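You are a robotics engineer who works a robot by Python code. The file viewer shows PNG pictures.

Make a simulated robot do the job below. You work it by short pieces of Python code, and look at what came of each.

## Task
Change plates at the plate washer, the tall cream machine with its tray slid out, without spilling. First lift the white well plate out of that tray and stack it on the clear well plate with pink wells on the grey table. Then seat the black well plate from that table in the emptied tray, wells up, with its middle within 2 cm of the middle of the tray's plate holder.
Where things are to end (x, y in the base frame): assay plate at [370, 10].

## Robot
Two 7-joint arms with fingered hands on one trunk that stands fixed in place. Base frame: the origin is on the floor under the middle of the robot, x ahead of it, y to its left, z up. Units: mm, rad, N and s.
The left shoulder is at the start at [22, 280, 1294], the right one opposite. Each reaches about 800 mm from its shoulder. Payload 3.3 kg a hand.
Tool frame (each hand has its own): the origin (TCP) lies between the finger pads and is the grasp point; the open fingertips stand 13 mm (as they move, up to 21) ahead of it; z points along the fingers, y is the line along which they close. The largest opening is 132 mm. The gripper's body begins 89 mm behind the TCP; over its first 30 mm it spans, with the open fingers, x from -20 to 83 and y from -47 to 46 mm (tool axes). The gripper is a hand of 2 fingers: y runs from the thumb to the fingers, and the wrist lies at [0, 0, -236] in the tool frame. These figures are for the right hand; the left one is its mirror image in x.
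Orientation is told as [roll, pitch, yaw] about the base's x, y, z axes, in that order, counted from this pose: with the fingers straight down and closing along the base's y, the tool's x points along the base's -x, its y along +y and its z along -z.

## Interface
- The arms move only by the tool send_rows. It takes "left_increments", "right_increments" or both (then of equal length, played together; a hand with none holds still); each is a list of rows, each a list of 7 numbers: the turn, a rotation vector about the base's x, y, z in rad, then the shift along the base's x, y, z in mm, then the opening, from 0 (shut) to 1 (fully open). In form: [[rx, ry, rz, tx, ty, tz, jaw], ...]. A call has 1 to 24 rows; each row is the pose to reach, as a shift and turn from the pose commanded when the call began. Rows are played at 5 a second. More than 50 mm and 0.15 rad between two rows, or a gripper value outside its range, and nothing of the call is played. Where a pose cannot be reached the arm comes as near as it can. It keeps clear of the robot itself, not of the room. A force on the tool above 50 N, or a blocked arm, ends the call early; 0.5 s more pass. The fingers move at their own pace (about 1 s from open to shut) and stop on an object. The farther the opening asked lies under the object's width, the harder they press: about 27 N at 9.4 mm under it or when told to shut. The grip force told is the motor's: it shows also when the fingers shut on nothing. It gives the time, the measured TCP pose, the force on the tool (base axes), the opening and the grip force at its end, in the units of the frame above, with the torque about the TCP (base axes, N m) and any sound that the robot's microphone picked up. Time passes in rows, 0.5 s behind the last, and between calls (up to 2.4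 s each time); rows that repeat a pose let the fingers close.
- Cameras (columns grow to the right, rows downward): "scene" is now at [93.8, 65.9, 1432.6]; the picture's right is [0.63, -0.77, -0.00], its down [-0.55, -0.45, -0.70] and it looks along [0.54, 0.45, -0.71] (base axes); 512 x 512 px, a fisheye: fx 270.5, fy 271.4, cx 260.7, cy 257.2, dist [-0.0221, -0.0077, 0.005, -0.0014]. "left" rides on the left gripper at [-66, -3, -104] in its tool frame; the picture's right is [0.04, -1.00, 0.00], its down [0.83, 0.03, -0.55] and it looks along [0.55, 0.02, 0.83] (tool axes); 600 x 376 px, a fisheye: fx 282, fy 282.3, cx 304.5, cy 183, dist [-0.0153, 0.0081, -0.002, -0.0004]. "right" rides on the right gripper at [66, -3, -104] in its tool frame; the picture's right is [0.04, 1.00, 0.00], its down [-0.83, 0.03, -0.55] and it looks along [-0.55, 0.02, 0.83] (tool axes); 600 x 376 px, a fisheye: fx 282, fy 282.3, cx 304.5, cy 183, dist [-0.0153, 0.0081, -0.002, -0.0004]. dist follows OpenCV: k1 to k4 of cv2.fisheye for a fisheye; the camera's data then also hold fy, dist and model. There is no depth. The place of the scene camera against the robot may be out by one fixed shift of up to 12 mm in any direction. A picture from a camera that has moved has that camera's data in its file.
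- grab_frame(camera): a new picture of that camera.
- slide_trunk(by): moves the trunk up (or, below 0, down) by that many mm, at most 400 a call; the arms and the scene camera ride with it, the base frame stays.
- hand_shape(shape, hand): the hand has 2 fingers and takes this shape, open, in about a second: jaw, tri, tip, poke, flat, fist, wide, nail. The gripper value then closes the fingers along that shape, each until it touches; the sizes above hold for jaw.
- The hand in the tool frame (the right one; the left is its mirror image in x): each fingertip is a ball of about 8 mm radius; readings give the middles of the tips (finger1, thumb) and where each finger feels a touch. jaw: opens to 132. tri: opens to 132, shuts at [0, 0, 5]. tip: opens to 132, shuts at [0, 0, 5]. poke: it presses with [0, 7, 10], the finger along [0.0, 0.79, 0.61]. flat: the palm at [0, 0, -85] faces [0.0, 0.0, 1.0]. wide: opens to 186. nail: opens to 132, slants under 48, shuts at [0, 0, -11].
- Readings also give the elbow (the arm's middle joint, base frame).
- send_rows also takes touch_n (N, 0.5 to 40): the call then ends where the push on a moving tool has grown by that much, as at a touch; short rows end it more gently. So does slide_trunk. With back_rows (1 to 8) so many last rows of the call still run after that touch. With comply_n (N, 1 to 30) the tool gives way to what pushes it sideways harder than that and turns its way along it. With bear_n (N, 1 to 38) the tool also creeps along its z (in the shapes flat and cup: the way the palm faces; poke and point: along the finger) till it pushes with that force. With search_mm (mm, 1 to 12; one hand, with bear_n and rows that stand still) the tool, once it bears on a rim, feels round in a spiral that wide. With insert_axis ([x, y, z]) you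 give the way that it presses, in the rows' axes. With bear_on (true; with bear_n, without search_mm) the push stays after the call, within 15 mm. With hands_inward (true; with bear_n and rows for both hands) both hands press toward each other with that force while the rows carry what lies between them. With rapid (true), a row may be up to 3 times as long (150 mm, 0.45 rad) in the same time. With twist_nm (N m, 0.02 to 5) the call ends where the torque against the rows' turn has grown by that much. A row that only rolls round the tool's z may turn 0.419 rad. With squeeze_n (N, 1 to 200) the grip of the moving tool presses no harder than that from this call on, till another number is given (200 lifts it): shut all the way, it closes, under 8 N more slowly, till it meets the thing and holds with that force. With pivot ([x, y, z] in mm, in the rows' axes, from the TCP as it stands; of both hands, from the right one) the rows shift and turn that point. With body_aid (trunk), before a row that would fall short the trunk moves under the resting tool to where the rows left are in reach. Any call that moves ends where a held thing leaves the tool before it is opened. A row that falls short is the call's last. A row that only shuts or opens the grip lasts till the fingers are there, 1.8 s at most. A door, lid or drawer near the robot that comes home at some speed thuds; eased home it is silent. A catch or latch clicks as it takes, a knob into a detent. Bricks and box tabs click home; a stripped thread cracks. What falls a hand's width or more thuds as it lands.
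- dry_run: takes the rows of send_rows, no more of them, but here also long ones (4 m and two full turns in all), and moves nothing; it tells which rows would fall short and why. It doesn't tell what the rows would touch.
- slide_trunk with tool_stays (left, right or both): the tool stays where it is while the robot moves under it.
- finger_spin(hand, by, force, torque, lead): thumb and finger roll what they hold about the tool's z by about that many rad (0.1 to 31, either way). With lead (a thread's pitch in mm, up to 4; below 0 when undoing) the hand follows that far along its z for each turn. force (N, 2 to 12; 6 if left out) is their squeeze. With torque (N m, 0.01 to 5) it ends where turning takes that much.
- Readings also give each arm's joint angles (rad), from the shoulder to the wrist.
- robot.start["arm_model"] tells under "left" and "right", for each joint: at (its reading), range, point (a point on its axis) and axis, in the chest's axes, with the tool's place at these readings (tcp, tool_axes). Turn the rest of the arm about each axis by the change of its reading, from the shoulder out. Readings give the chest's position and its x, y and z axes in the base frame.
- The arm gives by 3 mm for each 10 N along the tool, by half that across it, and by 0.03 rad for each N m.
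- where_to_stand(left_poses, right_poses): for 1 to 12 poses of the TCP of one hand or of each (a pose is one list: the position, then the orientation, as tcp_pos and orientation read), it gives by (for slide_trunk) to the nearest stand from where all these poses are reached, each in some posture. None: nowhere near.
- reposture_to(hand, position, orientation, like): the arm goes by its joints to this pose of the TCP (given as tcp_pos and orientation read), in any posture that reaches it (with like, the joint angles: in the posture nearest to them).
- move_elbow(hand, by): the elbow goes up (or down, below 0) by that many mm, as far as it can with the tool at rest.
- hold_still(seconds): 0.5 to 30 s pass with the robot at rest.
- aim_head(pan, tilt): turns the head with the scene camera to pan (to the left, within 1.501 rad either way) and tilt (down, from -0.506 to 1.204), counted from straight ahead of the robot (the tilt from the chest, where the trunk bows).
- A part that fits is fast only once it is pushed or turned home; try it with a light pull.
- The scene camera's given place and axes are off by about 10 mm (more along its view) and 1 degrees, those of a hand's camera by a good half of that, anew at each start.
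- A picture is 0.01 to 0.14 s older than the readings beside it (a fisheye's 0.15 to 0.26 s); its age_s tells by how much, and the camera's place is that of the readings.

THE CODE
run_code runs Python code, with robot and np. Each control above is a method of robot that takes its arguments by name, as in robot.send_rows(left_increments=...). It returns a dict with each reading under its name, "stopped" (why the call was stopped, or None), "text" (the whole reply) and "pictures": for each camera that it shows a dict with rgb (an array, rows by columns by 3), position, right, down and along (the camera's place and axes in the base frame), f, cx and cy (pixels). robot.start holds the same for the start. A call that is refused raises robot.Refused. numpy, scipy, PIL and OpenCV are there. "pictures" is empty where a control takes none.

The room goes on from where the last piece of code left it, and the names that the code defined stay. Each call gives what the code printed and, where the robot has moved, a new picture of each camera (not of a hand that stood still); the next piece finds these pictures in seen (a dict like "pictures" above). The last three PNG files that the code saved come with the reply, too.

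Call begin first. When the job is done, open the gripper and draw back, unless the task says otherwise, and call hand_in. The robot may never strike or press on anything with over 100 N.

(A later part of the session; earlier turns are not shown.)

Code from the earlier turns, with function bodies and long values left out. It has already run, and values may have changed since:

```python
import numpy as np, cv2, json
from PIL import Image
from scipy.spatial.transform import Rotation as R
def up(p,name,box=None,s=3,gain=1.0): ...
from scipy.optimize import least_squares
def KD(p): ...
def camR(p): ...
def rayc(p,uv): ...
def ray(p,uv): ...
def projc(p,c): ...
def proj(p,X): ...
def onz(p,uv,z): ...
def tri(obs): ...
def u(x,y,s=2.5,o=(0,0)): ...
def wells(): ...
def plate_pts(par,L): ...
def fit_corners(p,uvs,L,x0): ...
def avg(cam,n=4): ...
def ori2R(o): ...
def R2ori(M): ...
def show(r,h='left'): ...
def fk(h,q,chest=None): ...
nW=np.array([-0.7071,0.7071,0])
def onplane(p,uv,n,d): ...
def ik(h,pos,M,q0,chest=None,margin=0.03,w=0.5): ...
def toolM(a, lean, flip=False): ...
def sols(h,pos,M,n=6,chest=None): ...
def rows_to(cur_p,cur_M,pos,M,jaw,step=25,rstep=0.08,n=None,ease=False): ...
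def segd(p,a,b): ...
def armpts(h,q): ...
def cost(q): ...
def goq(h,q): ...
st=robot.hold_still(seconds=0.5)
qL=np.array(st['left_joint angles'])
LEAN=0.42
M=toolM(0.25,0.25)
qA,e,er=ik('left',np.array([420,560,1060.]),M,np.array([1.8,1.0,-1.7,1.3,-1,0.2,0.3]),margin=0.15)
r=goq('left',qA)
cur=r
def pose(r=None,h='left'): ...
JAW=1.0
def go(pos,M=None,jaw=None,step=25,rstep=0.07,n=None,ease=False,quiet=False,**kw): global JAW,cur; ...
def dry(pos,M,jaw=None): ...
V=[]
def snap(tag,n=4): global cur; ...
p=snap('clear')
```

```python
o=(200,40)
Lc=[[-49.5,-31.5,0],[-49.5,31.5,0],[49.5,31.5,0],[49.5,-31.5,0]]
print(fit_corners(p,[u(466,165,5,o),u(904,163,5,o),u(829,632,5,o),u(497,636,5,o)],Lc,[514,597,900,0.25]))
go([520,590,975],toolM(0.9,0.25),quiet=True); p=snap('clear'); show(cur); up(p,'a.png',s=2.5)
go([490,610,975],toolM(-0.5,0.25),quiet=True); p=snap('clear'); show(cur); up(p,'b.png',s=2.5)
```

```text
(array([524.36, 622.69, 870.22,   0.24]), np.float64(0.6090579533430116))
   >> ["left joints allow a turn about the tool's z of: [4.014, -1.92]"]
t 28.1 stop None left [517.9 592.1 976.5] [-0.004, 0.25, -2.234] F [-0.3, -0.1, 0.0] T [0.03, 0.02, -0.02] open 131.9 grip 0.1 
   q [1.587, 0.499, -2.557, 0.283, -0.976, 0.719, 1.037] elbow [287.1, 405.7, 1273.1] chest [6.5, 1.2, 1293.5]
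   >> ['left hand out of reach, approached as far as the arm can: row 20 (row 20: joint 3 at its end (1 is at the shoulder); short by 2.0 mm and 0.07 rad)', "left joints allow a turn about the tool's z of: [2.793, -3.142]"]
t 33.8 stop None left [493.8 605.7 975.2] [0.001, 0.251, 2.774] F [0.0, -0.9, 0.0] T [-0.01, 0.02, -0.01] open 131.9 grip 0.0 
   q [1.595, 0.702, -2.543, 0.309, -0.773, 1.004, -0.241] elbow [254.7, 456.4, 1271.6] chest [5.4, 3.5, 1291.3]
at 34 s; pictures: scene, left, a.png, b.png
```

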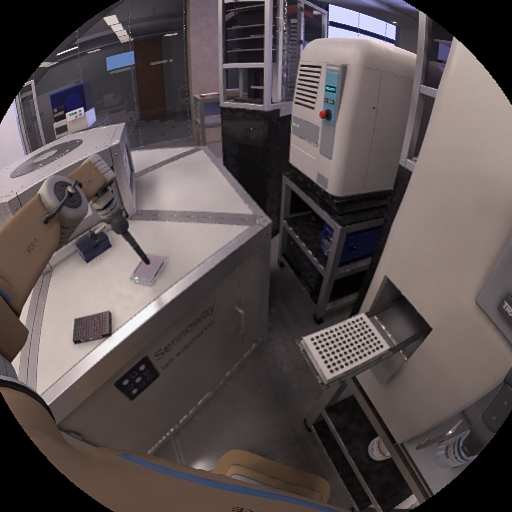

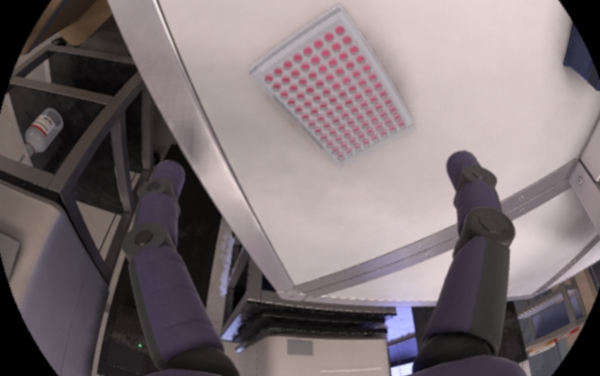

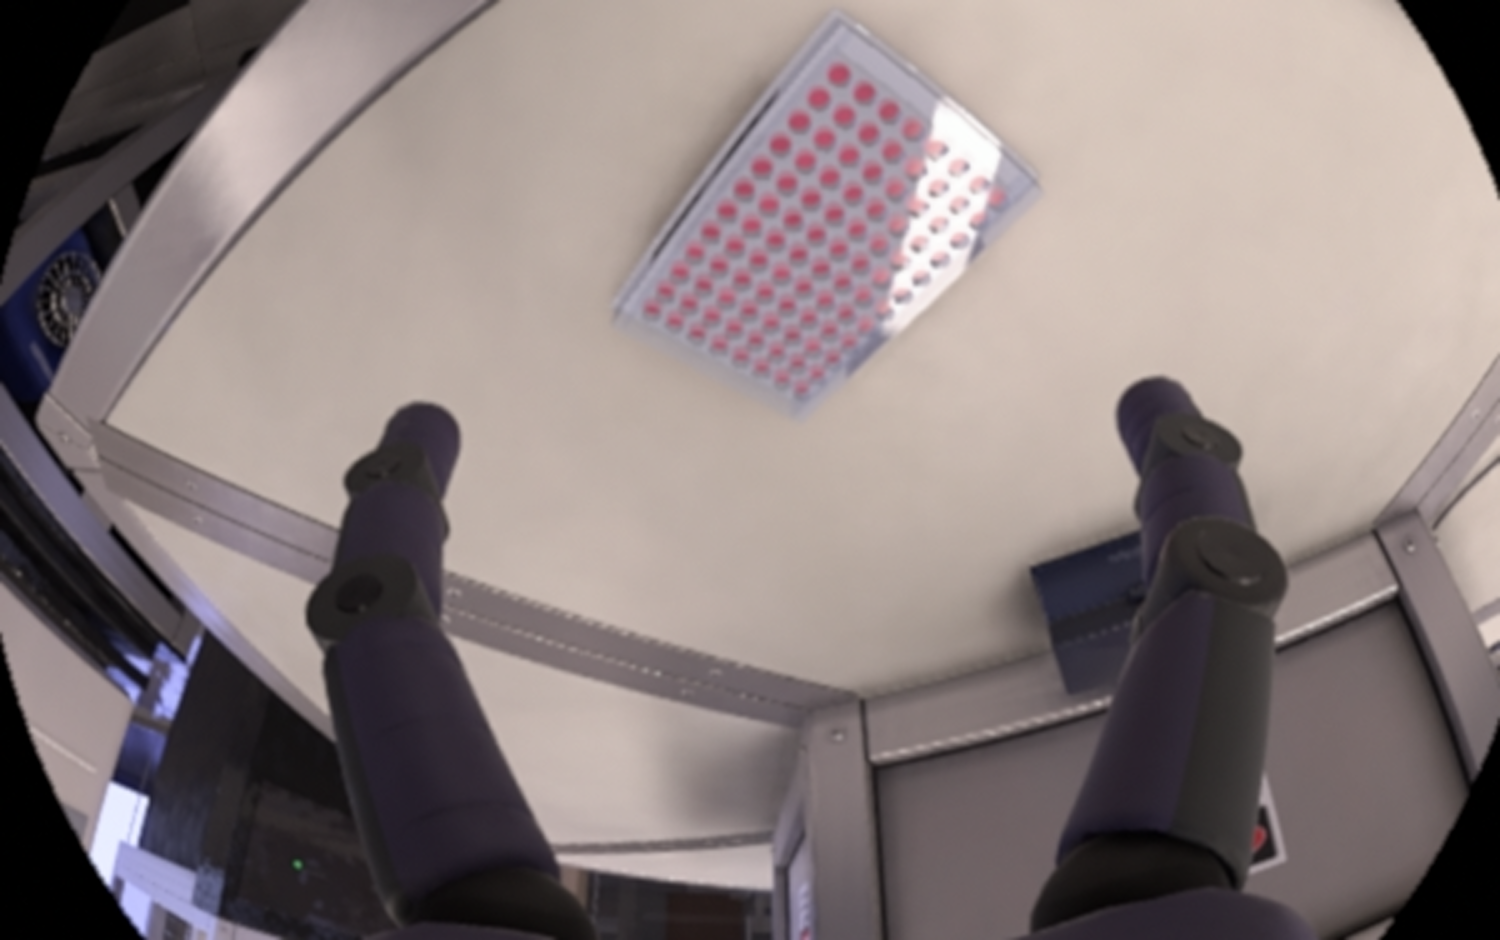

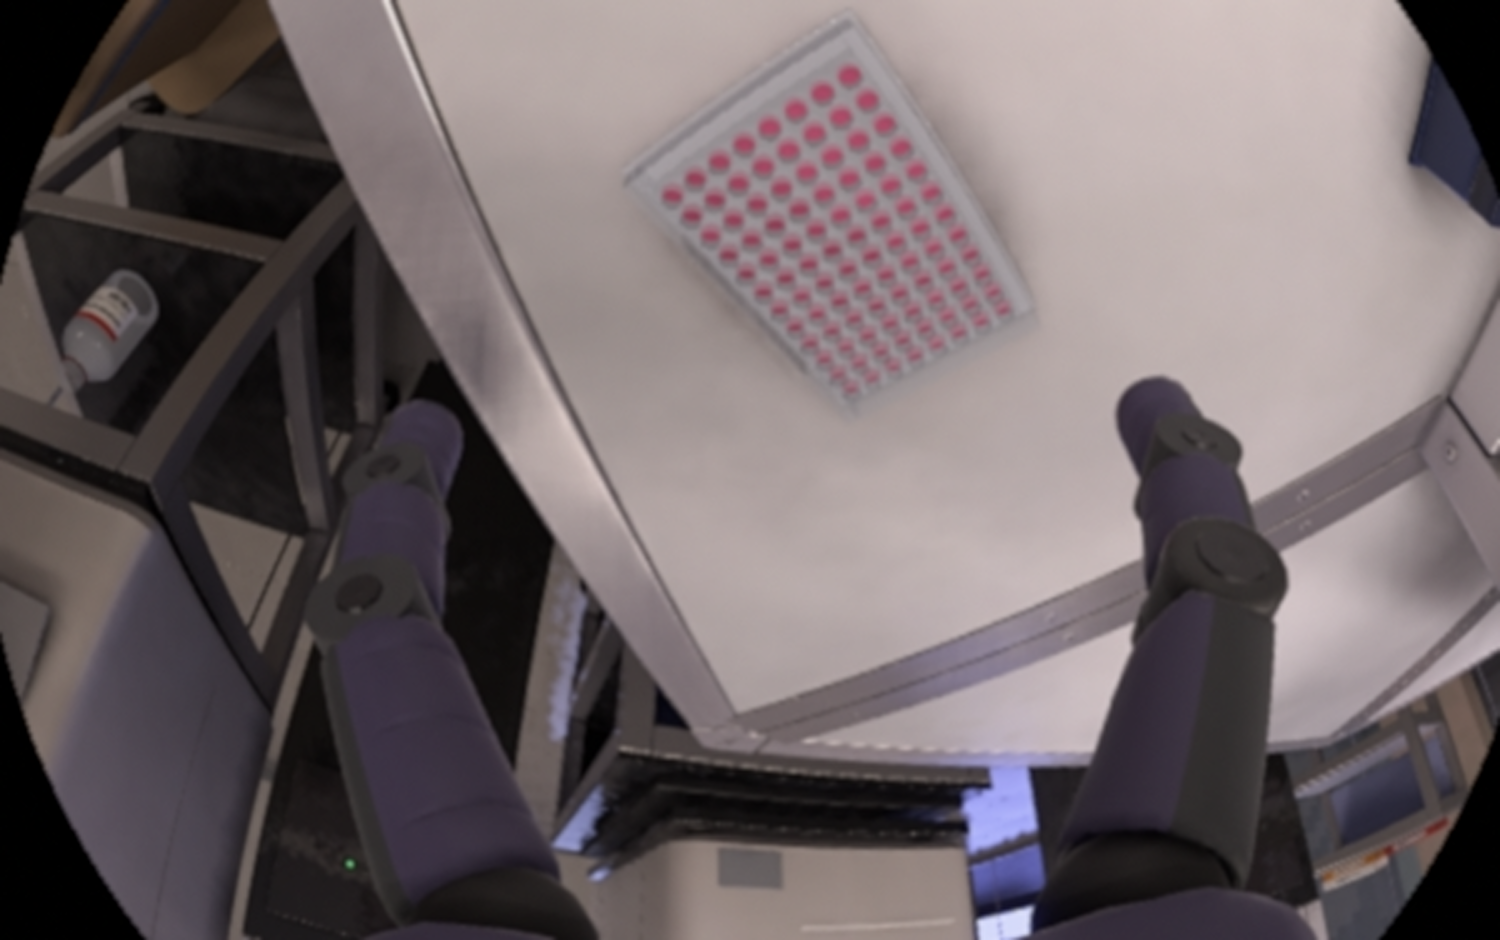

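```python
print(fit_corners(V[2],[u(839,74),u(997,196),u(801,389),u(651,310)],Lc,[514,597,900,0.25]))
print(fit_corners(V[3],[u(672,196),u(849,75),u(1003,311),u(851,389)],Lc,[514,597,900,0.25]))
print(tri([(V[1],u(466,165,5,o)),(V[2],u(839,74)),(V[3],u(672,196))]))
print(tri([(V[1],u(904,163,5,o)),(V[2],u(997,196)),(V[3],u(849,75))]))
print(tri([(V[1],u(829,632,5,o)),(V[2],u(801,389)),(V[3],u(1003,311))]))
print(tri([(V[1],u(497,636,5,o)),(V[2],u(651,310)),(V[3],u(851,389))]))
go([470,590,975],toolM(0.25,0.45),quiet=True); show(cur)
for dz in (0,-50,-100):
  for lean in (0.35,0.42,0.5,0.6):
    M=toolM(0.25,lean); ch=np.array(cur['chest position'])+[0,0,dz]
    q,e,er=ik('left',np.array([524,623,885.]),M,np.array([1.2,0.9,-1.7,0.7,-0.9,0,0.2]),chest=ch); print(dz,lean,round(e,1),round(er,3),q)
for lean in (0.42,0.5,0.6): dry([524,623,885],toolM(0.25,lean))
```

```text
(array([520.79, 622.12, 869.48,   0.25]), np.float64(0.45562218787250686))
(array([527.12, 621.29, 868.27,   0.24]), np.float64(0.24048022759923882))
(array([482.28, 579.9 , 873.22]), [0.336374752094177, 2.3536542417619777, 2.3510073084376115])
(array([466.98, 639.29, 874.12]), [0.4207419919678864, 2.7738445492389903, 2.611252153755842])
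(array([559.92, 661.87, 875.69]), [0.4693018235587597, 2.009276905125255, 1.5867102943015423])
(array([576.01, 603.06, 873.26]), [0.09323741743108761, 1.5773325552900155, 1.489841174209328])
   >> ["left joints allow a turn about the tool's z of: [3.316, -2.967]"]
t 36.3 stop None left [468.2 588.5 975.7] [-0.001, 0.455, -2.892] F [0.4, -0.2, -0.5] T [0.01, -0.03, 0.01] open 131.9 grip 0.0 
   q [1.19, 1.243, -1.173, 1.299, -1.114, -0.237, 0.197] elbow [134.7, 548.3, 1259.9] chest [5.1, 3.6, 1293.8]
0 0.35 2.9 0.007 [ 1.27  0.63 -2.54  0.18 -0.31  0.78  0.74]
0 0.42 0.0 0.0 [ 1.3   0.7  -2.17  0.32 -0.55  0.53  0.38]
0 0.5 0.0 0.0 [ 1.24  0.87 -1.69  0.55 -0.67  0.18  0.08]
0 0.6 0.0 0.0 [ 1.16  1.   -1.61  0.81 -0.53  0.04  0.13]
-50 0.35 0.0 0.0 [ 1.47  0.69 -2.37  0.33 -0.65  0.67  0.43]
-50 0.42 0.0 0.0 [ 1.43  0.81 -1.85  0.45 -0.86  0.3   0.08]
-50 0.5 0.0 0.0 [ 1.36  0.98 -1.64  0.74 -0.81  0.07  0.08]
-50 0.6 0.0 0.0 [ 1.28  1.1  -1.59  0.97 -0.66 -0.03  0.13]
-100 0.35 0.0 0.0 [ 1.61  0.72 -2.29  0.38 -0.86  0.61  0.26]
-100 0.42 0.0 0.0 [ 1.55  0.87 -1.76  0.54 -1.02  0.19  0.01]
-100 0.5 0.0 0.0 [ 1.49  1.03 -1.62  0.83 -0.95  0.02  0.07]
-100 0.6 0.0 0.0 [ 1.41  1.15 -1.57  1.05 -0.81 -0.07  0.13]
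every row is in reach
left fingertips at the last pose, as now bent (base frame): [[545.0, 554.0, 880.0], [509.0, 698.0, 880.0]]
every row is in reach
left fingertips at the last pose, as now bent (base frame): [[546.0, 554.0, 880.0], [509.0, 698.0, 880.0]]
every row is in reach
left fingertips at the last pose, as now bent (base frame): [[546.0, 554.0, 881.0], [509.0, 698.0, 881.0]]
at 36 s; pictures: scene, left
```

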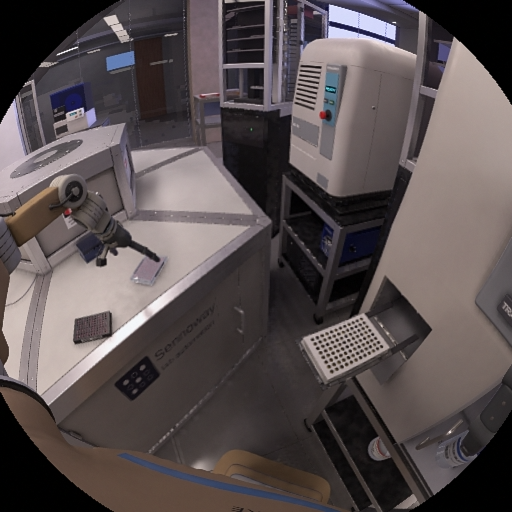

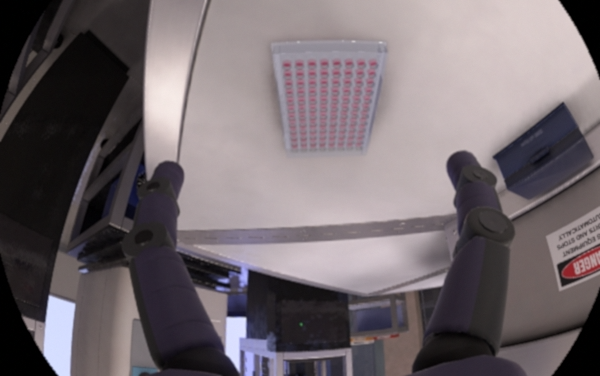

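```python
snap('clear')
LEAN=0.5
go([430,450,1130],toolM(0.05,LEAN),quiet=True)
go([380,230,1160],toolM(-0.45,LEAN)); 
dry([325,55,1150],toolM(-0.79,LEAN))
dry([370,10,1070],toolM(-0.79,LEAN))
```

```text
>> ["left joints allow a turn about the tool's z of: [3.665, -2.269]"]
t 42.2 stop None left [ 380.1  229.8 1158.7] [0.002, 0.508, 2.687] F [0.5, 0.3, -0.1] T [0.02, 0.0, 0.01] open 131.9 grip 0.2 
   q [2.367, 0.862, -1.894, 2.372, -1.154, 0.108, 1.103] elbow [177.2, 483.6, 1436.1] chest [5.7, 2.0, 1294.1]
   >> ["left joints allow a turn about the tool's z of: [4.014, -1.92]"]
every row is in reach
left fingertips at the last pose, as now bent (base frame): [[275.0, 1.0, 1146.0], [380.0, 106.0, 1147.0]]
every row is in reach
left fingertips at the last pose, as now bent (base frame): [[320.0, -44.0, 1066.0], [425.0, 61.0, 1067.0]]
at 42 s; pictures: scene, left
```

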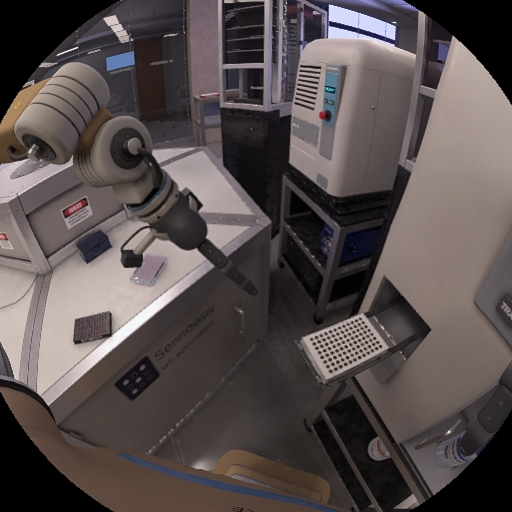

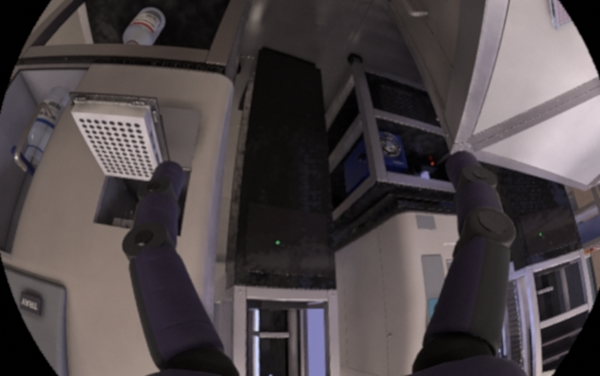

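```python
snap('white')
go([335,50,1130],toolM(-0.79,0.5),quiet=True); p=snap('white'); show(cur); up(p,'a.png',s=2.5)
go([350,30,1115],toolM(-0.79,0.2),quiet=True); p=snap('white'); show(cur); up(p,'b.png',s=2.5)
go([360,55,1120],toolM(-1.3,0.25),quiet=True); p=snap('white'); show(cur); up(p,'c.png',s=2.5)
```

```text
>> ["left joints allow a turn about the tool's z of: [4.189, -1.745]"]
t 46.0 stop None left [ 336.3   49.7 1130.3] [-0.005, 0.496, 2.35] F [0.9, -0.4, 0.5] T [0.0, 0.03, 0.0] open 131.9 grip 0.1 
   q [2.229, 0.305, -1.775, 2.292, -0.993, -0.012, 1.267] elbow [252.7, 342.6, 1462.5] chest [4.6, 0.9, 1294.2]
   >> ["left joints allow a turn about the tool's z of: [4.363, -1.92]"]
t 48.1 stop None left [ 349.4   30.2 1115.8] [0.002, 0.202, 2.349] F [0.3, 0.0, 0.1] T [-0.02, 0.0, -0.04] open 131.9 grip 0.1 
   q [2.203, 0.07, -1.826, 1.862, -1.072, 0.36, 1.075] elbow [261.8, 273.8, 1460.9] chest [7.6, -1.1, 1292.8]
   >> ["left joints allow a turn about the tool's z of: [3.665, -2.618]"]
t 50.6 stop None left [ 359.7   55.  1119.8] [-0.001, 0.252, 1.851] F [0.2, -0.9, 0.9] T [-0.02, 0.02, 0.0] open 131.9 grip 0.0 
   q [2.21, 0.23, -1.911, 1.887, -0.942, 0.421, 0.476] elbow [260.9, 323.2, 1458.5] chest [7.7, -0.6, 1293.0]
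at 51 s; pictures: scene, left, a.png, b.png, c.png
```

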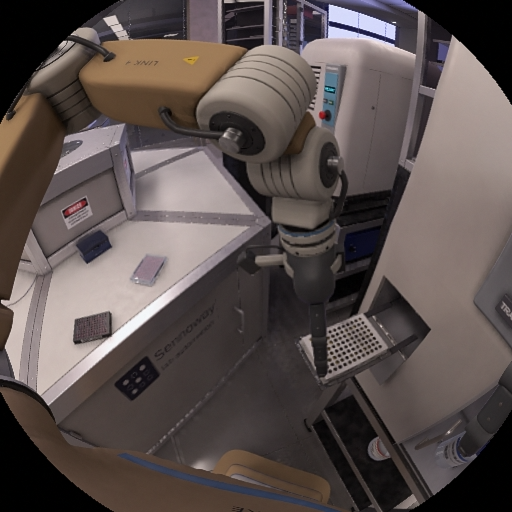

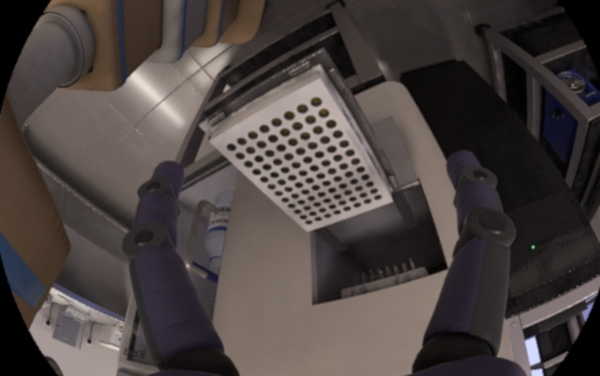

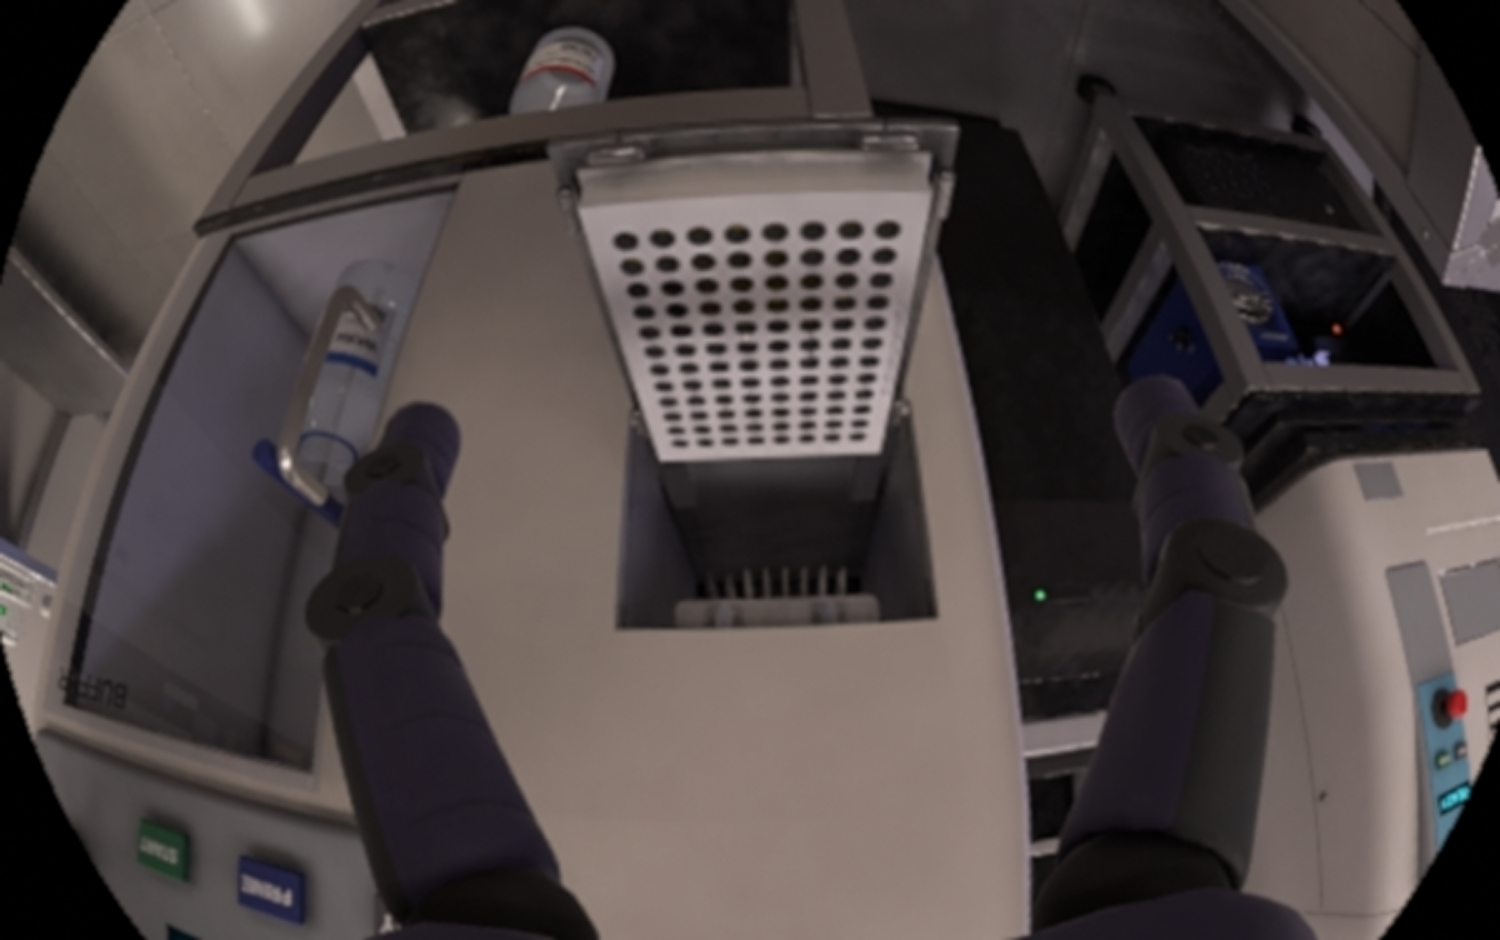

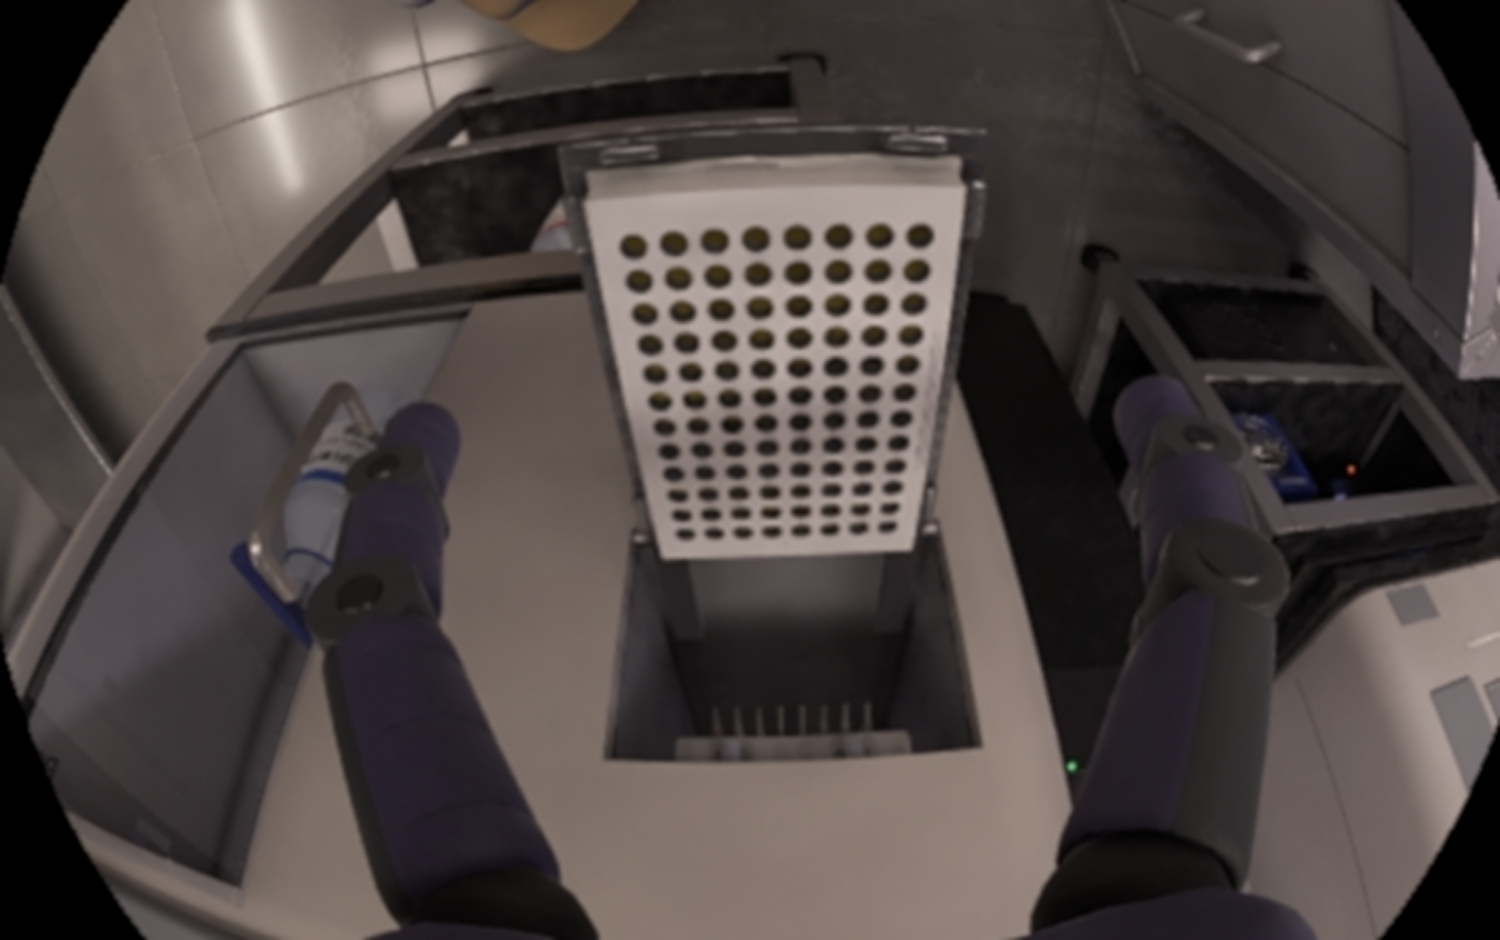

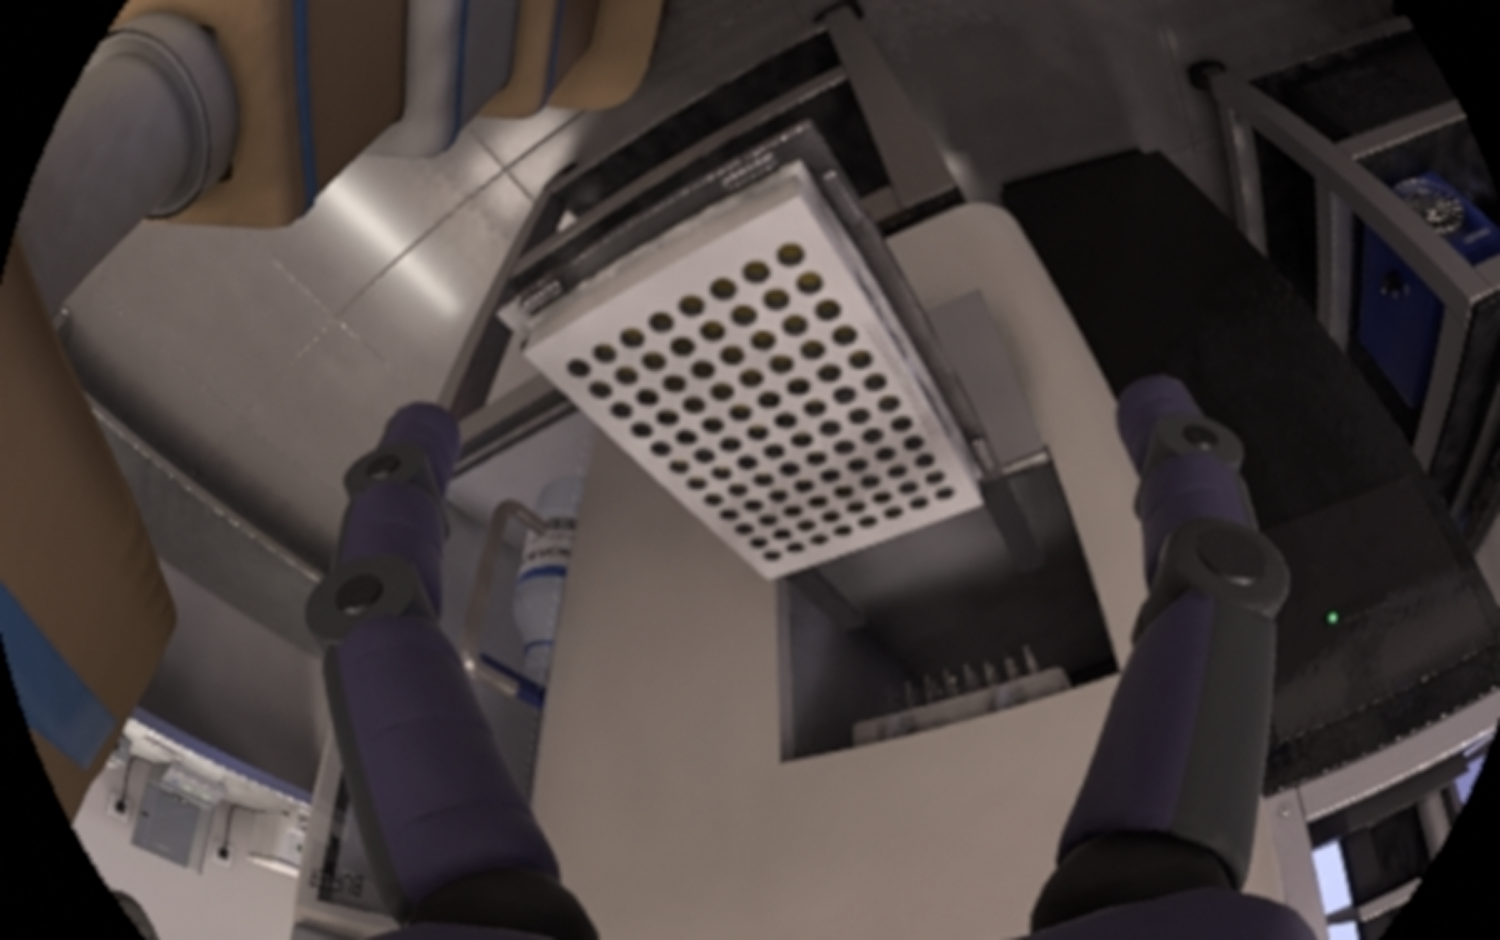

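```python
go([335,25,1120],toolM(-0.25,0.25),quiet=True); snap('white'); show(cur)
go([365,15,1110],toolM(-0.79,0.45),quiet=True); snap('white'); show(cur)
W=wells()
def blobs(p,sign=-1,chan=None):
    im=p['rgb'].astype(np.float32)
    g=im.mean(2) if chan is None else chan(im)
    g=cv2.resize(g,None,fx=4,fy=4,interpolation=cv2.INTER_CUBIC)
    d=(cv2.GaussianBlur(g,(0,0),5)-cv2.GaussianBlur(g,(0,0),11))*sign
    return g,d
def detect(p,uv0,pitch,sign=-1,chan=None):
    im=p['rgb'].astype(np.float32); g=(im.mean(2) if chan is None else chan(im))*sign
    from scipy.ndimage import map_coordinates
    out=[]
    ang=np.linspace(-1,1,15); gx,gy=np.meshgrid(ang,ang); m=(gx**2+gy**2)<=1; gx=gx[m];gy=gy[m]
    for k in range(len(uv0)):
        c=uv0[k].copy(); A=pitch[k]
        for it in range(6):
            pts=c[:,None]+A@np.stack([gx,gy])*0.5
            v=map_coordinates(g,[pts[1],pts[0]],order=1,mode='nearest')
            w=np.clip(v-(0.5*np.percentile(v,90)+0.5*np.percentile(v,10)),0,(np.percentile(v,90)-np.percentile(v,10))*0.3)
            if w.sum()<=0: break
            c=(pts*w).sum(1)/w.sum()
        out.append(c)
    return np.array(out)
def grid_detect(p,par,sign=-1,chan=None,iters=4):
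    par=np.array(par,float)
    x=np.r_[par[:3],0,0,par[3]]
    def pts(x,L): return x[:3]+L@R.from_euler('xyz',x[3:]).as_matrix().T
    for it in range(iters):
        uv=proj(p,pts(x,W)); A=np.stack([proj(p,pts(x,W+[9,0,0]))-uv,proj(p,pts(x,W+[0,9,0]))-uv],2)
        det=detect(p,uv,A,sign,chan)
        r=least_squares(lambda x:(proj(p,pts(x,W))-det).ravel(),x,loss='soft_l1',f_scale=0.3); x=r.x
    e=np.linalg.norm(r.fun.reshape(-1,2),axis=1)
    return det,x,e
WV=[v for v in V if v['tag']=='white']
for v,cs in zip(WV[1:4],[[u(626,240),u(887,230),u(858,436),u(680,443)],[u(633,245),u(919,236),u(887,527),u(685,534)],[u(578,368),u(790,253),u(945,493),u(772,555)]]):
    x,e=fit_corners(v,[u_ for u_ in cs],Lc,[370,10,1070,-0.79]); print(x,e)
    v['det'],x,e=grid_detect(v,x); print('  ',x[:3],np.round(x[3:],4).tolist(),np.median(e),e.max())
up(WV[0],'a.png',s=2.5);up(WV[4],'b.png',s=2.5);up(WV[5],'c.png',s=2.5)
```

```text
>> ["left joints allow a turn about the tool's z of: [4.887, -1.222]"]
t 54.4 stop None left [ 336.5   25.5 1119.9] [-0.006, 0.248, 2.885] F [0.2, -0.7, 0.1] T [-0.02, 0.01, 0.02] open 131.9 grip 0.0 
   q [2.234, -0.035, -1.752, 1.909, -1.192, 0.3, 1.726] elbow [251.3, 242.1, 1469.5] chest [7.4, -1.2, 1292.9]
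   >> ["left joints allow a turn about the tool's z of: [4.363, -1.92]"]
t 57.2 stop None left [ 365.5   14.6 1110.4] [0.008, 0.451, 2.358] F [0.1, 0.2, 0.7] T [-0.02, -0.01, 0.02] open 131.9 grip 0.0 
   q [2.155, 0.166, -1.826, 2.056, -0.969, 0.019, 1.166] elbow [270.4, 301.1, 1445.9] chest [7.6, -0.8, 1292.4]
[ 376.67    6.74 1066.89   -0.79] 0.5375888719540001
   [ 376.77    6.48 1066.85] [0.0007, -0.0046, -0.7868] 0.08276279962310865 0.2559239501413446
[ 375.83    7.72 1066.57   -0.79] 0.5037297001371854
   [ 376.17    7.5  1066.19] [-0.0012, -0.0049, -0.788] 0.08449392257540625 0.24945105675353813
[ 376.28    6.27 1066.95   -0.79] 0.24917166632609167
   [ 376.38    5.66 1066.51] [-0.0017, -0.001, -0.7868] 0.0700615133322661 0.21699082005854647
at 57 s; pictures: scene, left, a.png, b.png, c.png
```

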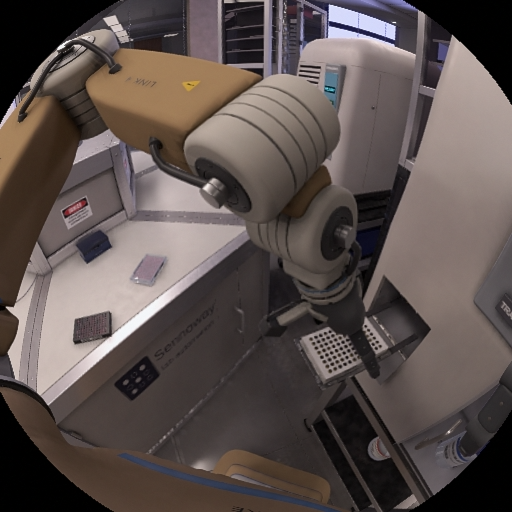

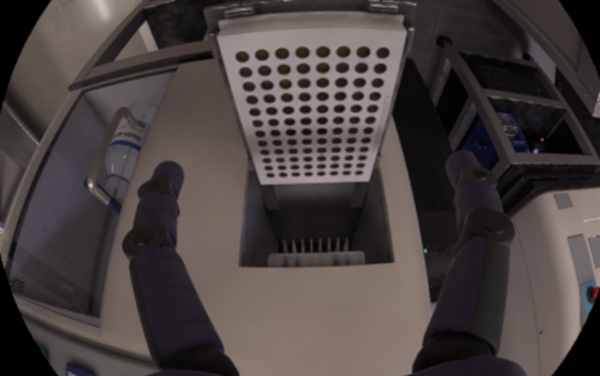

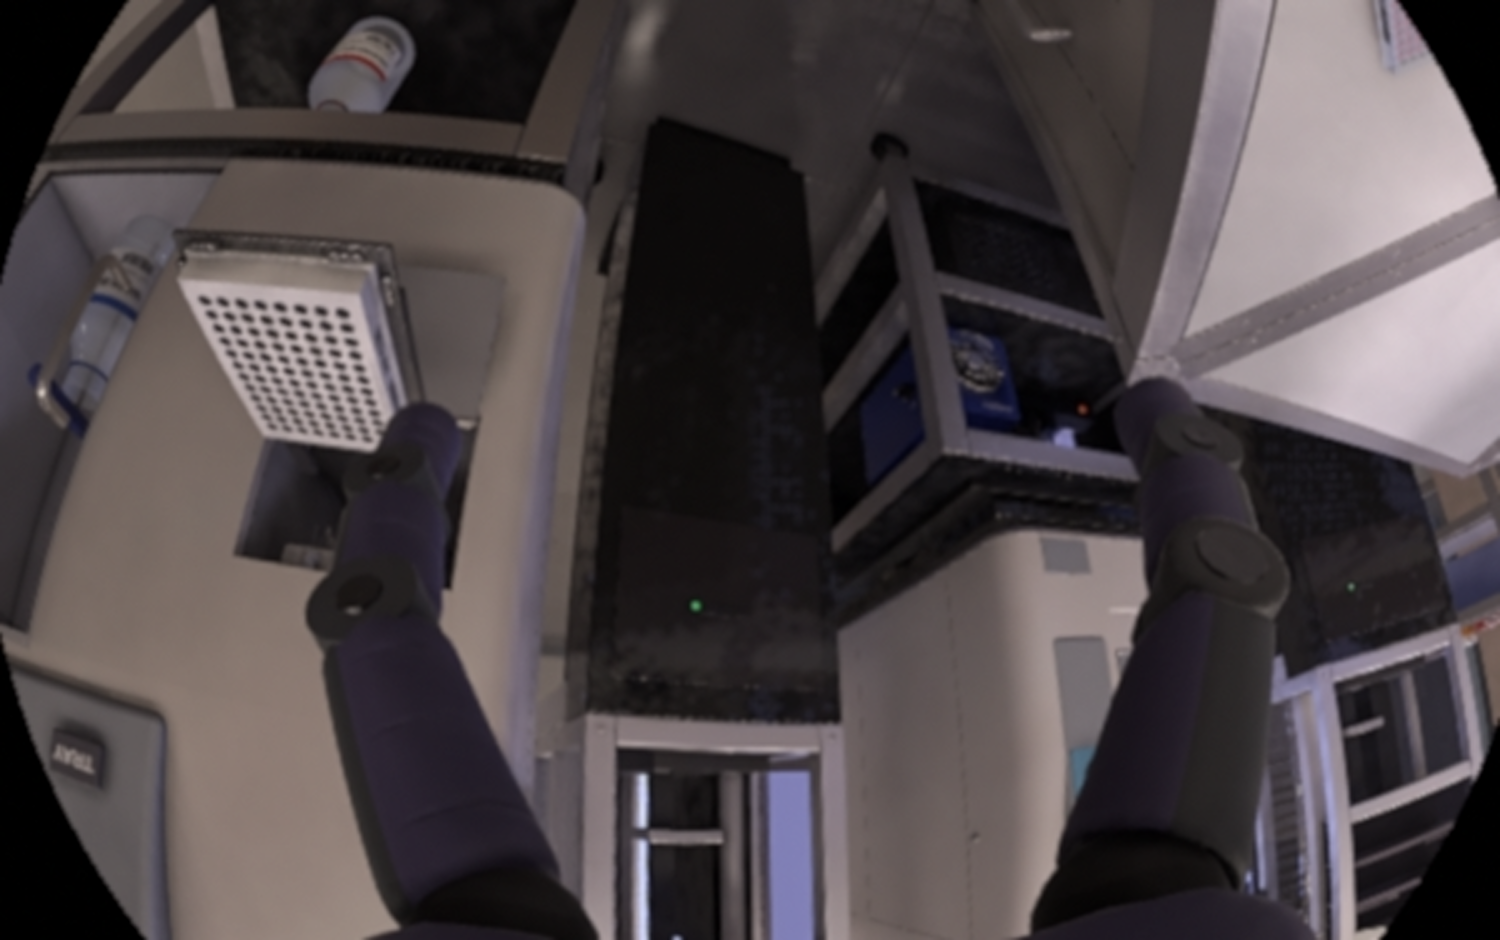

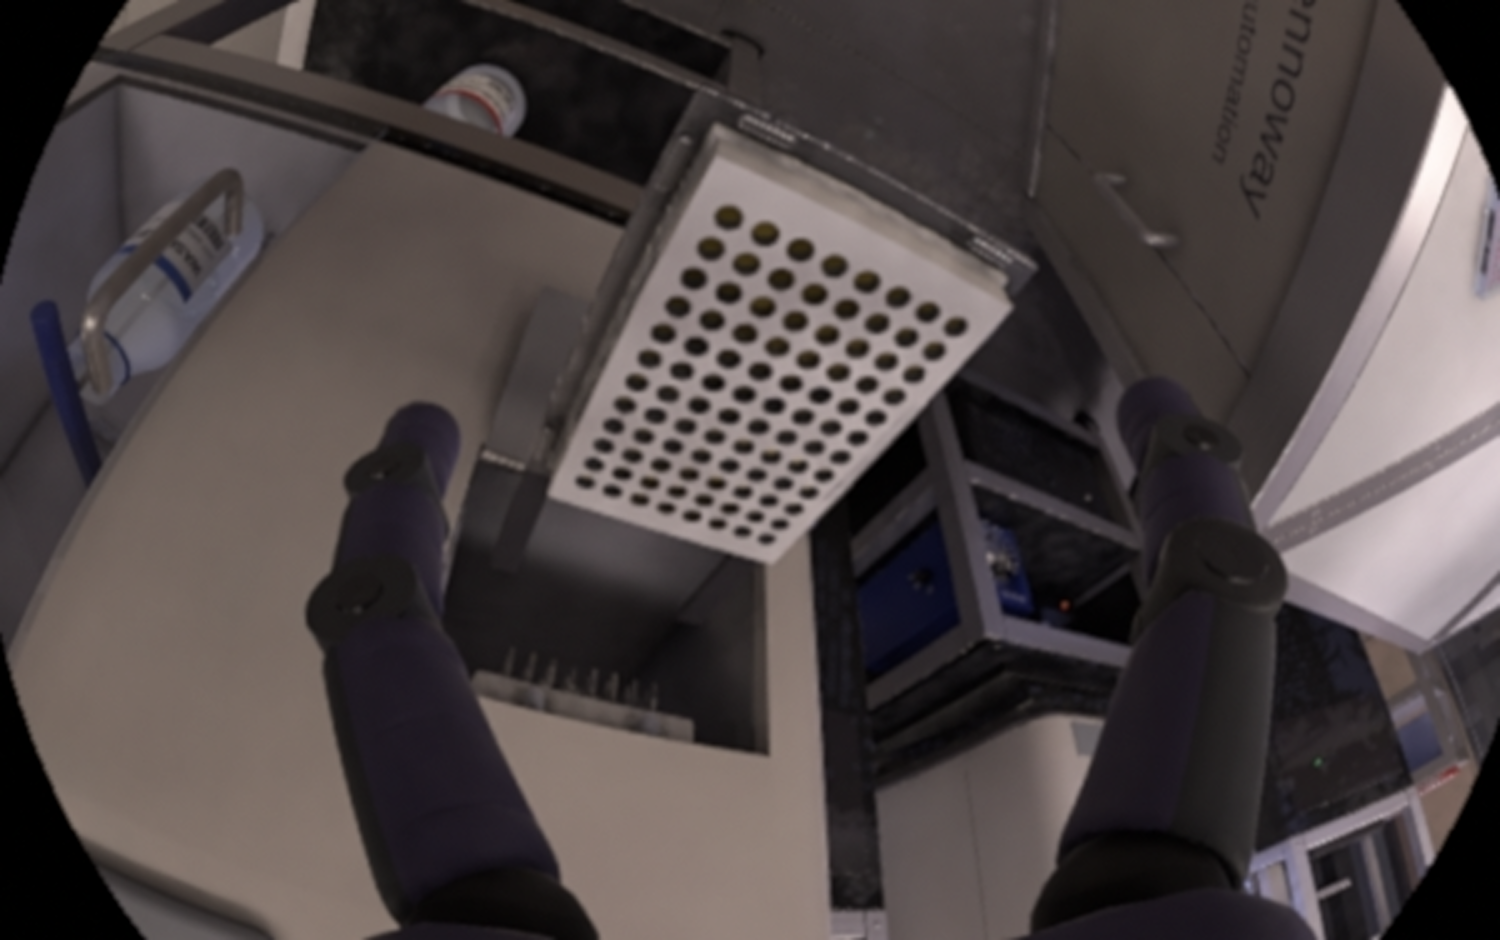

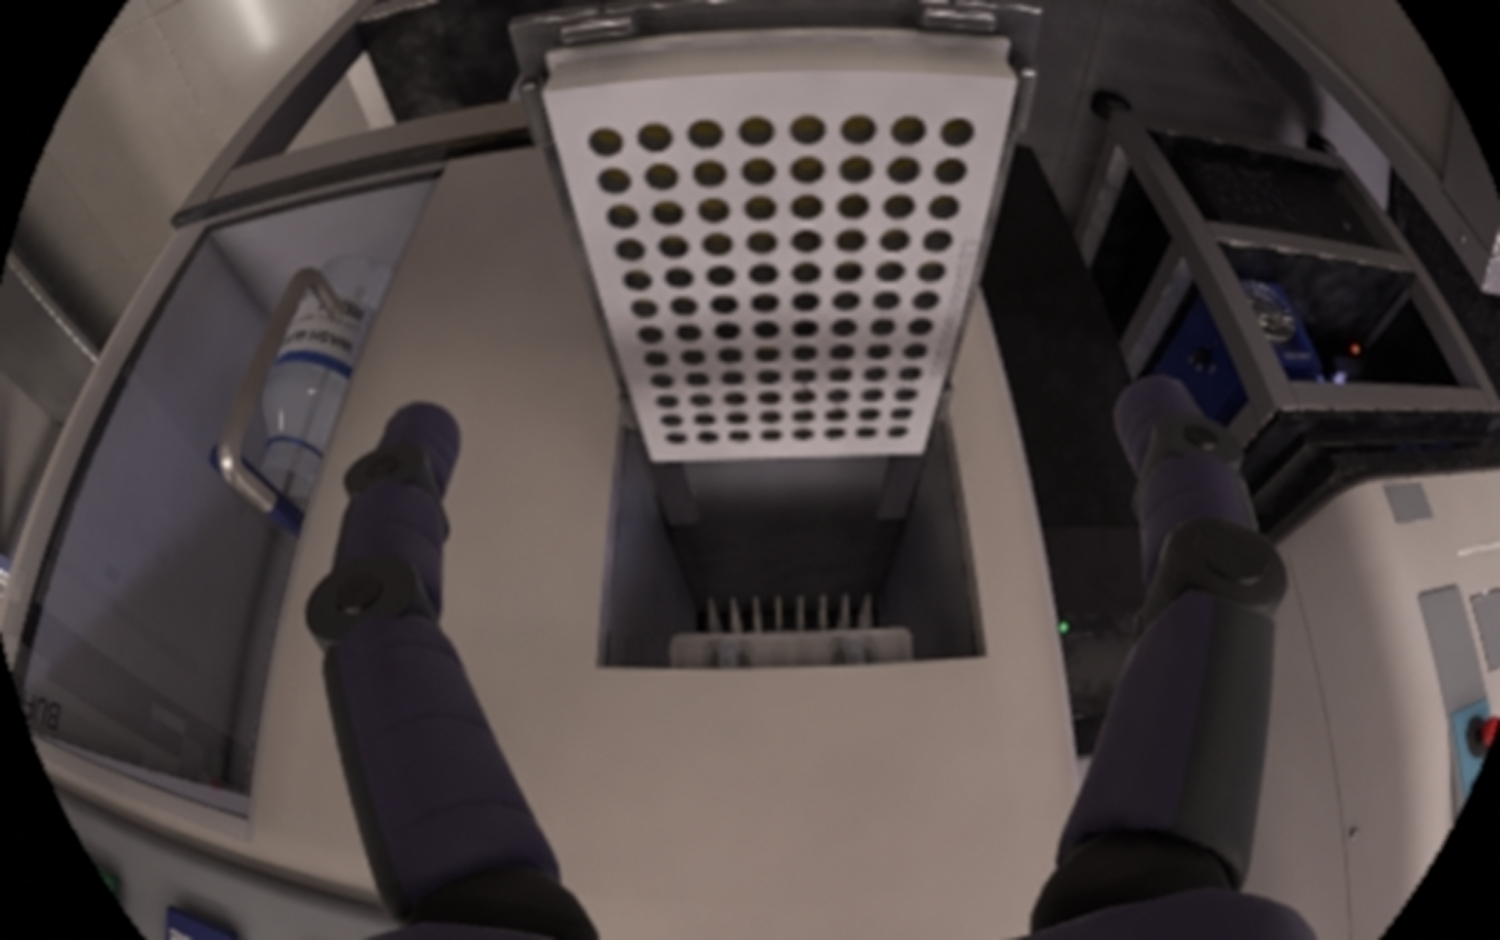

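```python
for v,cs in [(WV[0],[u(204,300),u(344,313),u(370,438),u(270,428)]),(WV[4],[u(728,217),u(956,326),u(766,539),u(585,482)]),(WV[5],[u(605,141),u(957,131),u(897,432),u(676,438)])]:
    x,e=fit_corners(v,cs,Lc,[370,10,1070,-0.79]); print(x,e)
    v['det'],x,e=grid_detect(v,x); print('  ',x[:3],np.round(x[3:],4).tolist(),np.median(e),e.max())
def corr(p,c):
    q=dict(p); Rc=camR(p); q['position']=p['position']+Rc@c[:3]; Rn=Rc@R.from_rotvec(c[3:6]).as_matrix()
    q['right'],q['down'],q['along']=Rn[:,0],Rn[:,1],Rn[:,2]; return q
tips=np.array(cur['left_fingertips']); print(tips)
def tipw(v): return v['tcp']+tips@v['M'].T
def res(x,usetips=False):
    out=[]
    for i,v in enumerate(WV):
        q=corr(v,x[:6]); d=x[10+6*i:16+6*i]
        q=corr(q,d)
        out.append((proj(q,plate_pts(x[6:10],W))-v['det']).ravel()/0.15)
        out.append(d[:3]/0.4); out.append(d[3:]/0.001)
    out.append(x[:3]/5); out.append(x[3:6]/0.01)
    return np.concatenate(out)
rr=least_squares(res,np.r_[np.zeros(6),376,7,1067,-0.787,np.zeros(6*len(WV))],loss='soft_l1')
sd=np.sqrt(np.diag(np.linalg.inv(rr.jac.T@rr.jac)))
print(rr.x[:3],np.round(rr.x[3:6],4).tolist(),rr.x[6:9],rr.x[9]); print('sd',sd[:3],np.round(sd[3:6],4).tolist(),sd[6:9]); print(rr.x[10:].reshape(-1,6)*[1,1,1,1000,1000,1000])
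CAL=rr.x[:6]
v=WV[5]
im=cv2.resize(np.clip(v['rgb']*1.8,0,255).astype(np.uint8),None,fx=4,fy=4,interpolation=cv2.INTER_CUBIC)
def ball(im,q,c,rad,col,s=4):
    d=c-q['position']; d/=np.linalg.norm(d); a=np.cross(d,[0,0,1]);a/=np.linalg.norm(a); b=np.cross(d,a)
    t=np.linspace(0,6.283,40); uv=proj(q,c+rad*(np.outer(np.cos(t),a)+np.outer(np.sin(t),b)))
    cv2.polylines(im,[((uv+0.5)*s-0.5).round().astype(np.int32)],True,col,1)
for c in tipw(v):
    ball(im,v,c,8,(255,0,0)); ball(im,corr(v,CAL),c,8,(0,255,0))
Image.fromarray(np.hstack([im[540:900,520:880],im[540:900,1700:2060]])).resize((1440,720)).save('a.png')
```

```text
[ 377.09    3.38 1064.51   -0.82] 2.6093287871388213
   [ 376.79    9.58 1067.5 ] [0.0028, -0.0048, -0.7861] 0.07080698546216782 7.86158695199358
[ 372.82   10.81 1068.2    -0.79] 0.23048541634713615
   [ 373.36   10.66 1067.62] [0.0022, -0.0032, -0.7869] 0.06921918162782376 0.2417068989037003
[ 376.4     8.1  1067.54   -0.79] 0.5347313580110722
   [ 376.81    7.76 1067.11] [-0.0009, -0.0046, -0.7872] 0.06978525099166696 0.23610933210651414
[[  0.   73.2   4.8]
 [  0.5 -75.1   4.8]]
[-5.31  2.54 -4.04] [0.0044, -0.0, 0.0001] [ 370.96    5.75 1070.59] -0.7870368791875095
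sd [0.7  1.63 1.2 ] [0.0006, 0.0022, 0.0016] [0.63 0.69 1.96]
[[-0.42  0.04 -0.13  0.67 -0.97 -0.17]
 [ 0.72  0.15 -0.61  0.04 -0.34 -0.3 ]
 [ 0.13 -0.09 -0.57  0.38  1.04 -0.23]
 [ 0.06  0.03  0.2  -2.13  0.23  0.66]
 [ 0.01 -0.07  1.36 -0.24 -0.22 -0.16]
 [-0.36 -0.03  0.23  0.23  0.31  0.29]]
at 57 s; pictures: a.png
```

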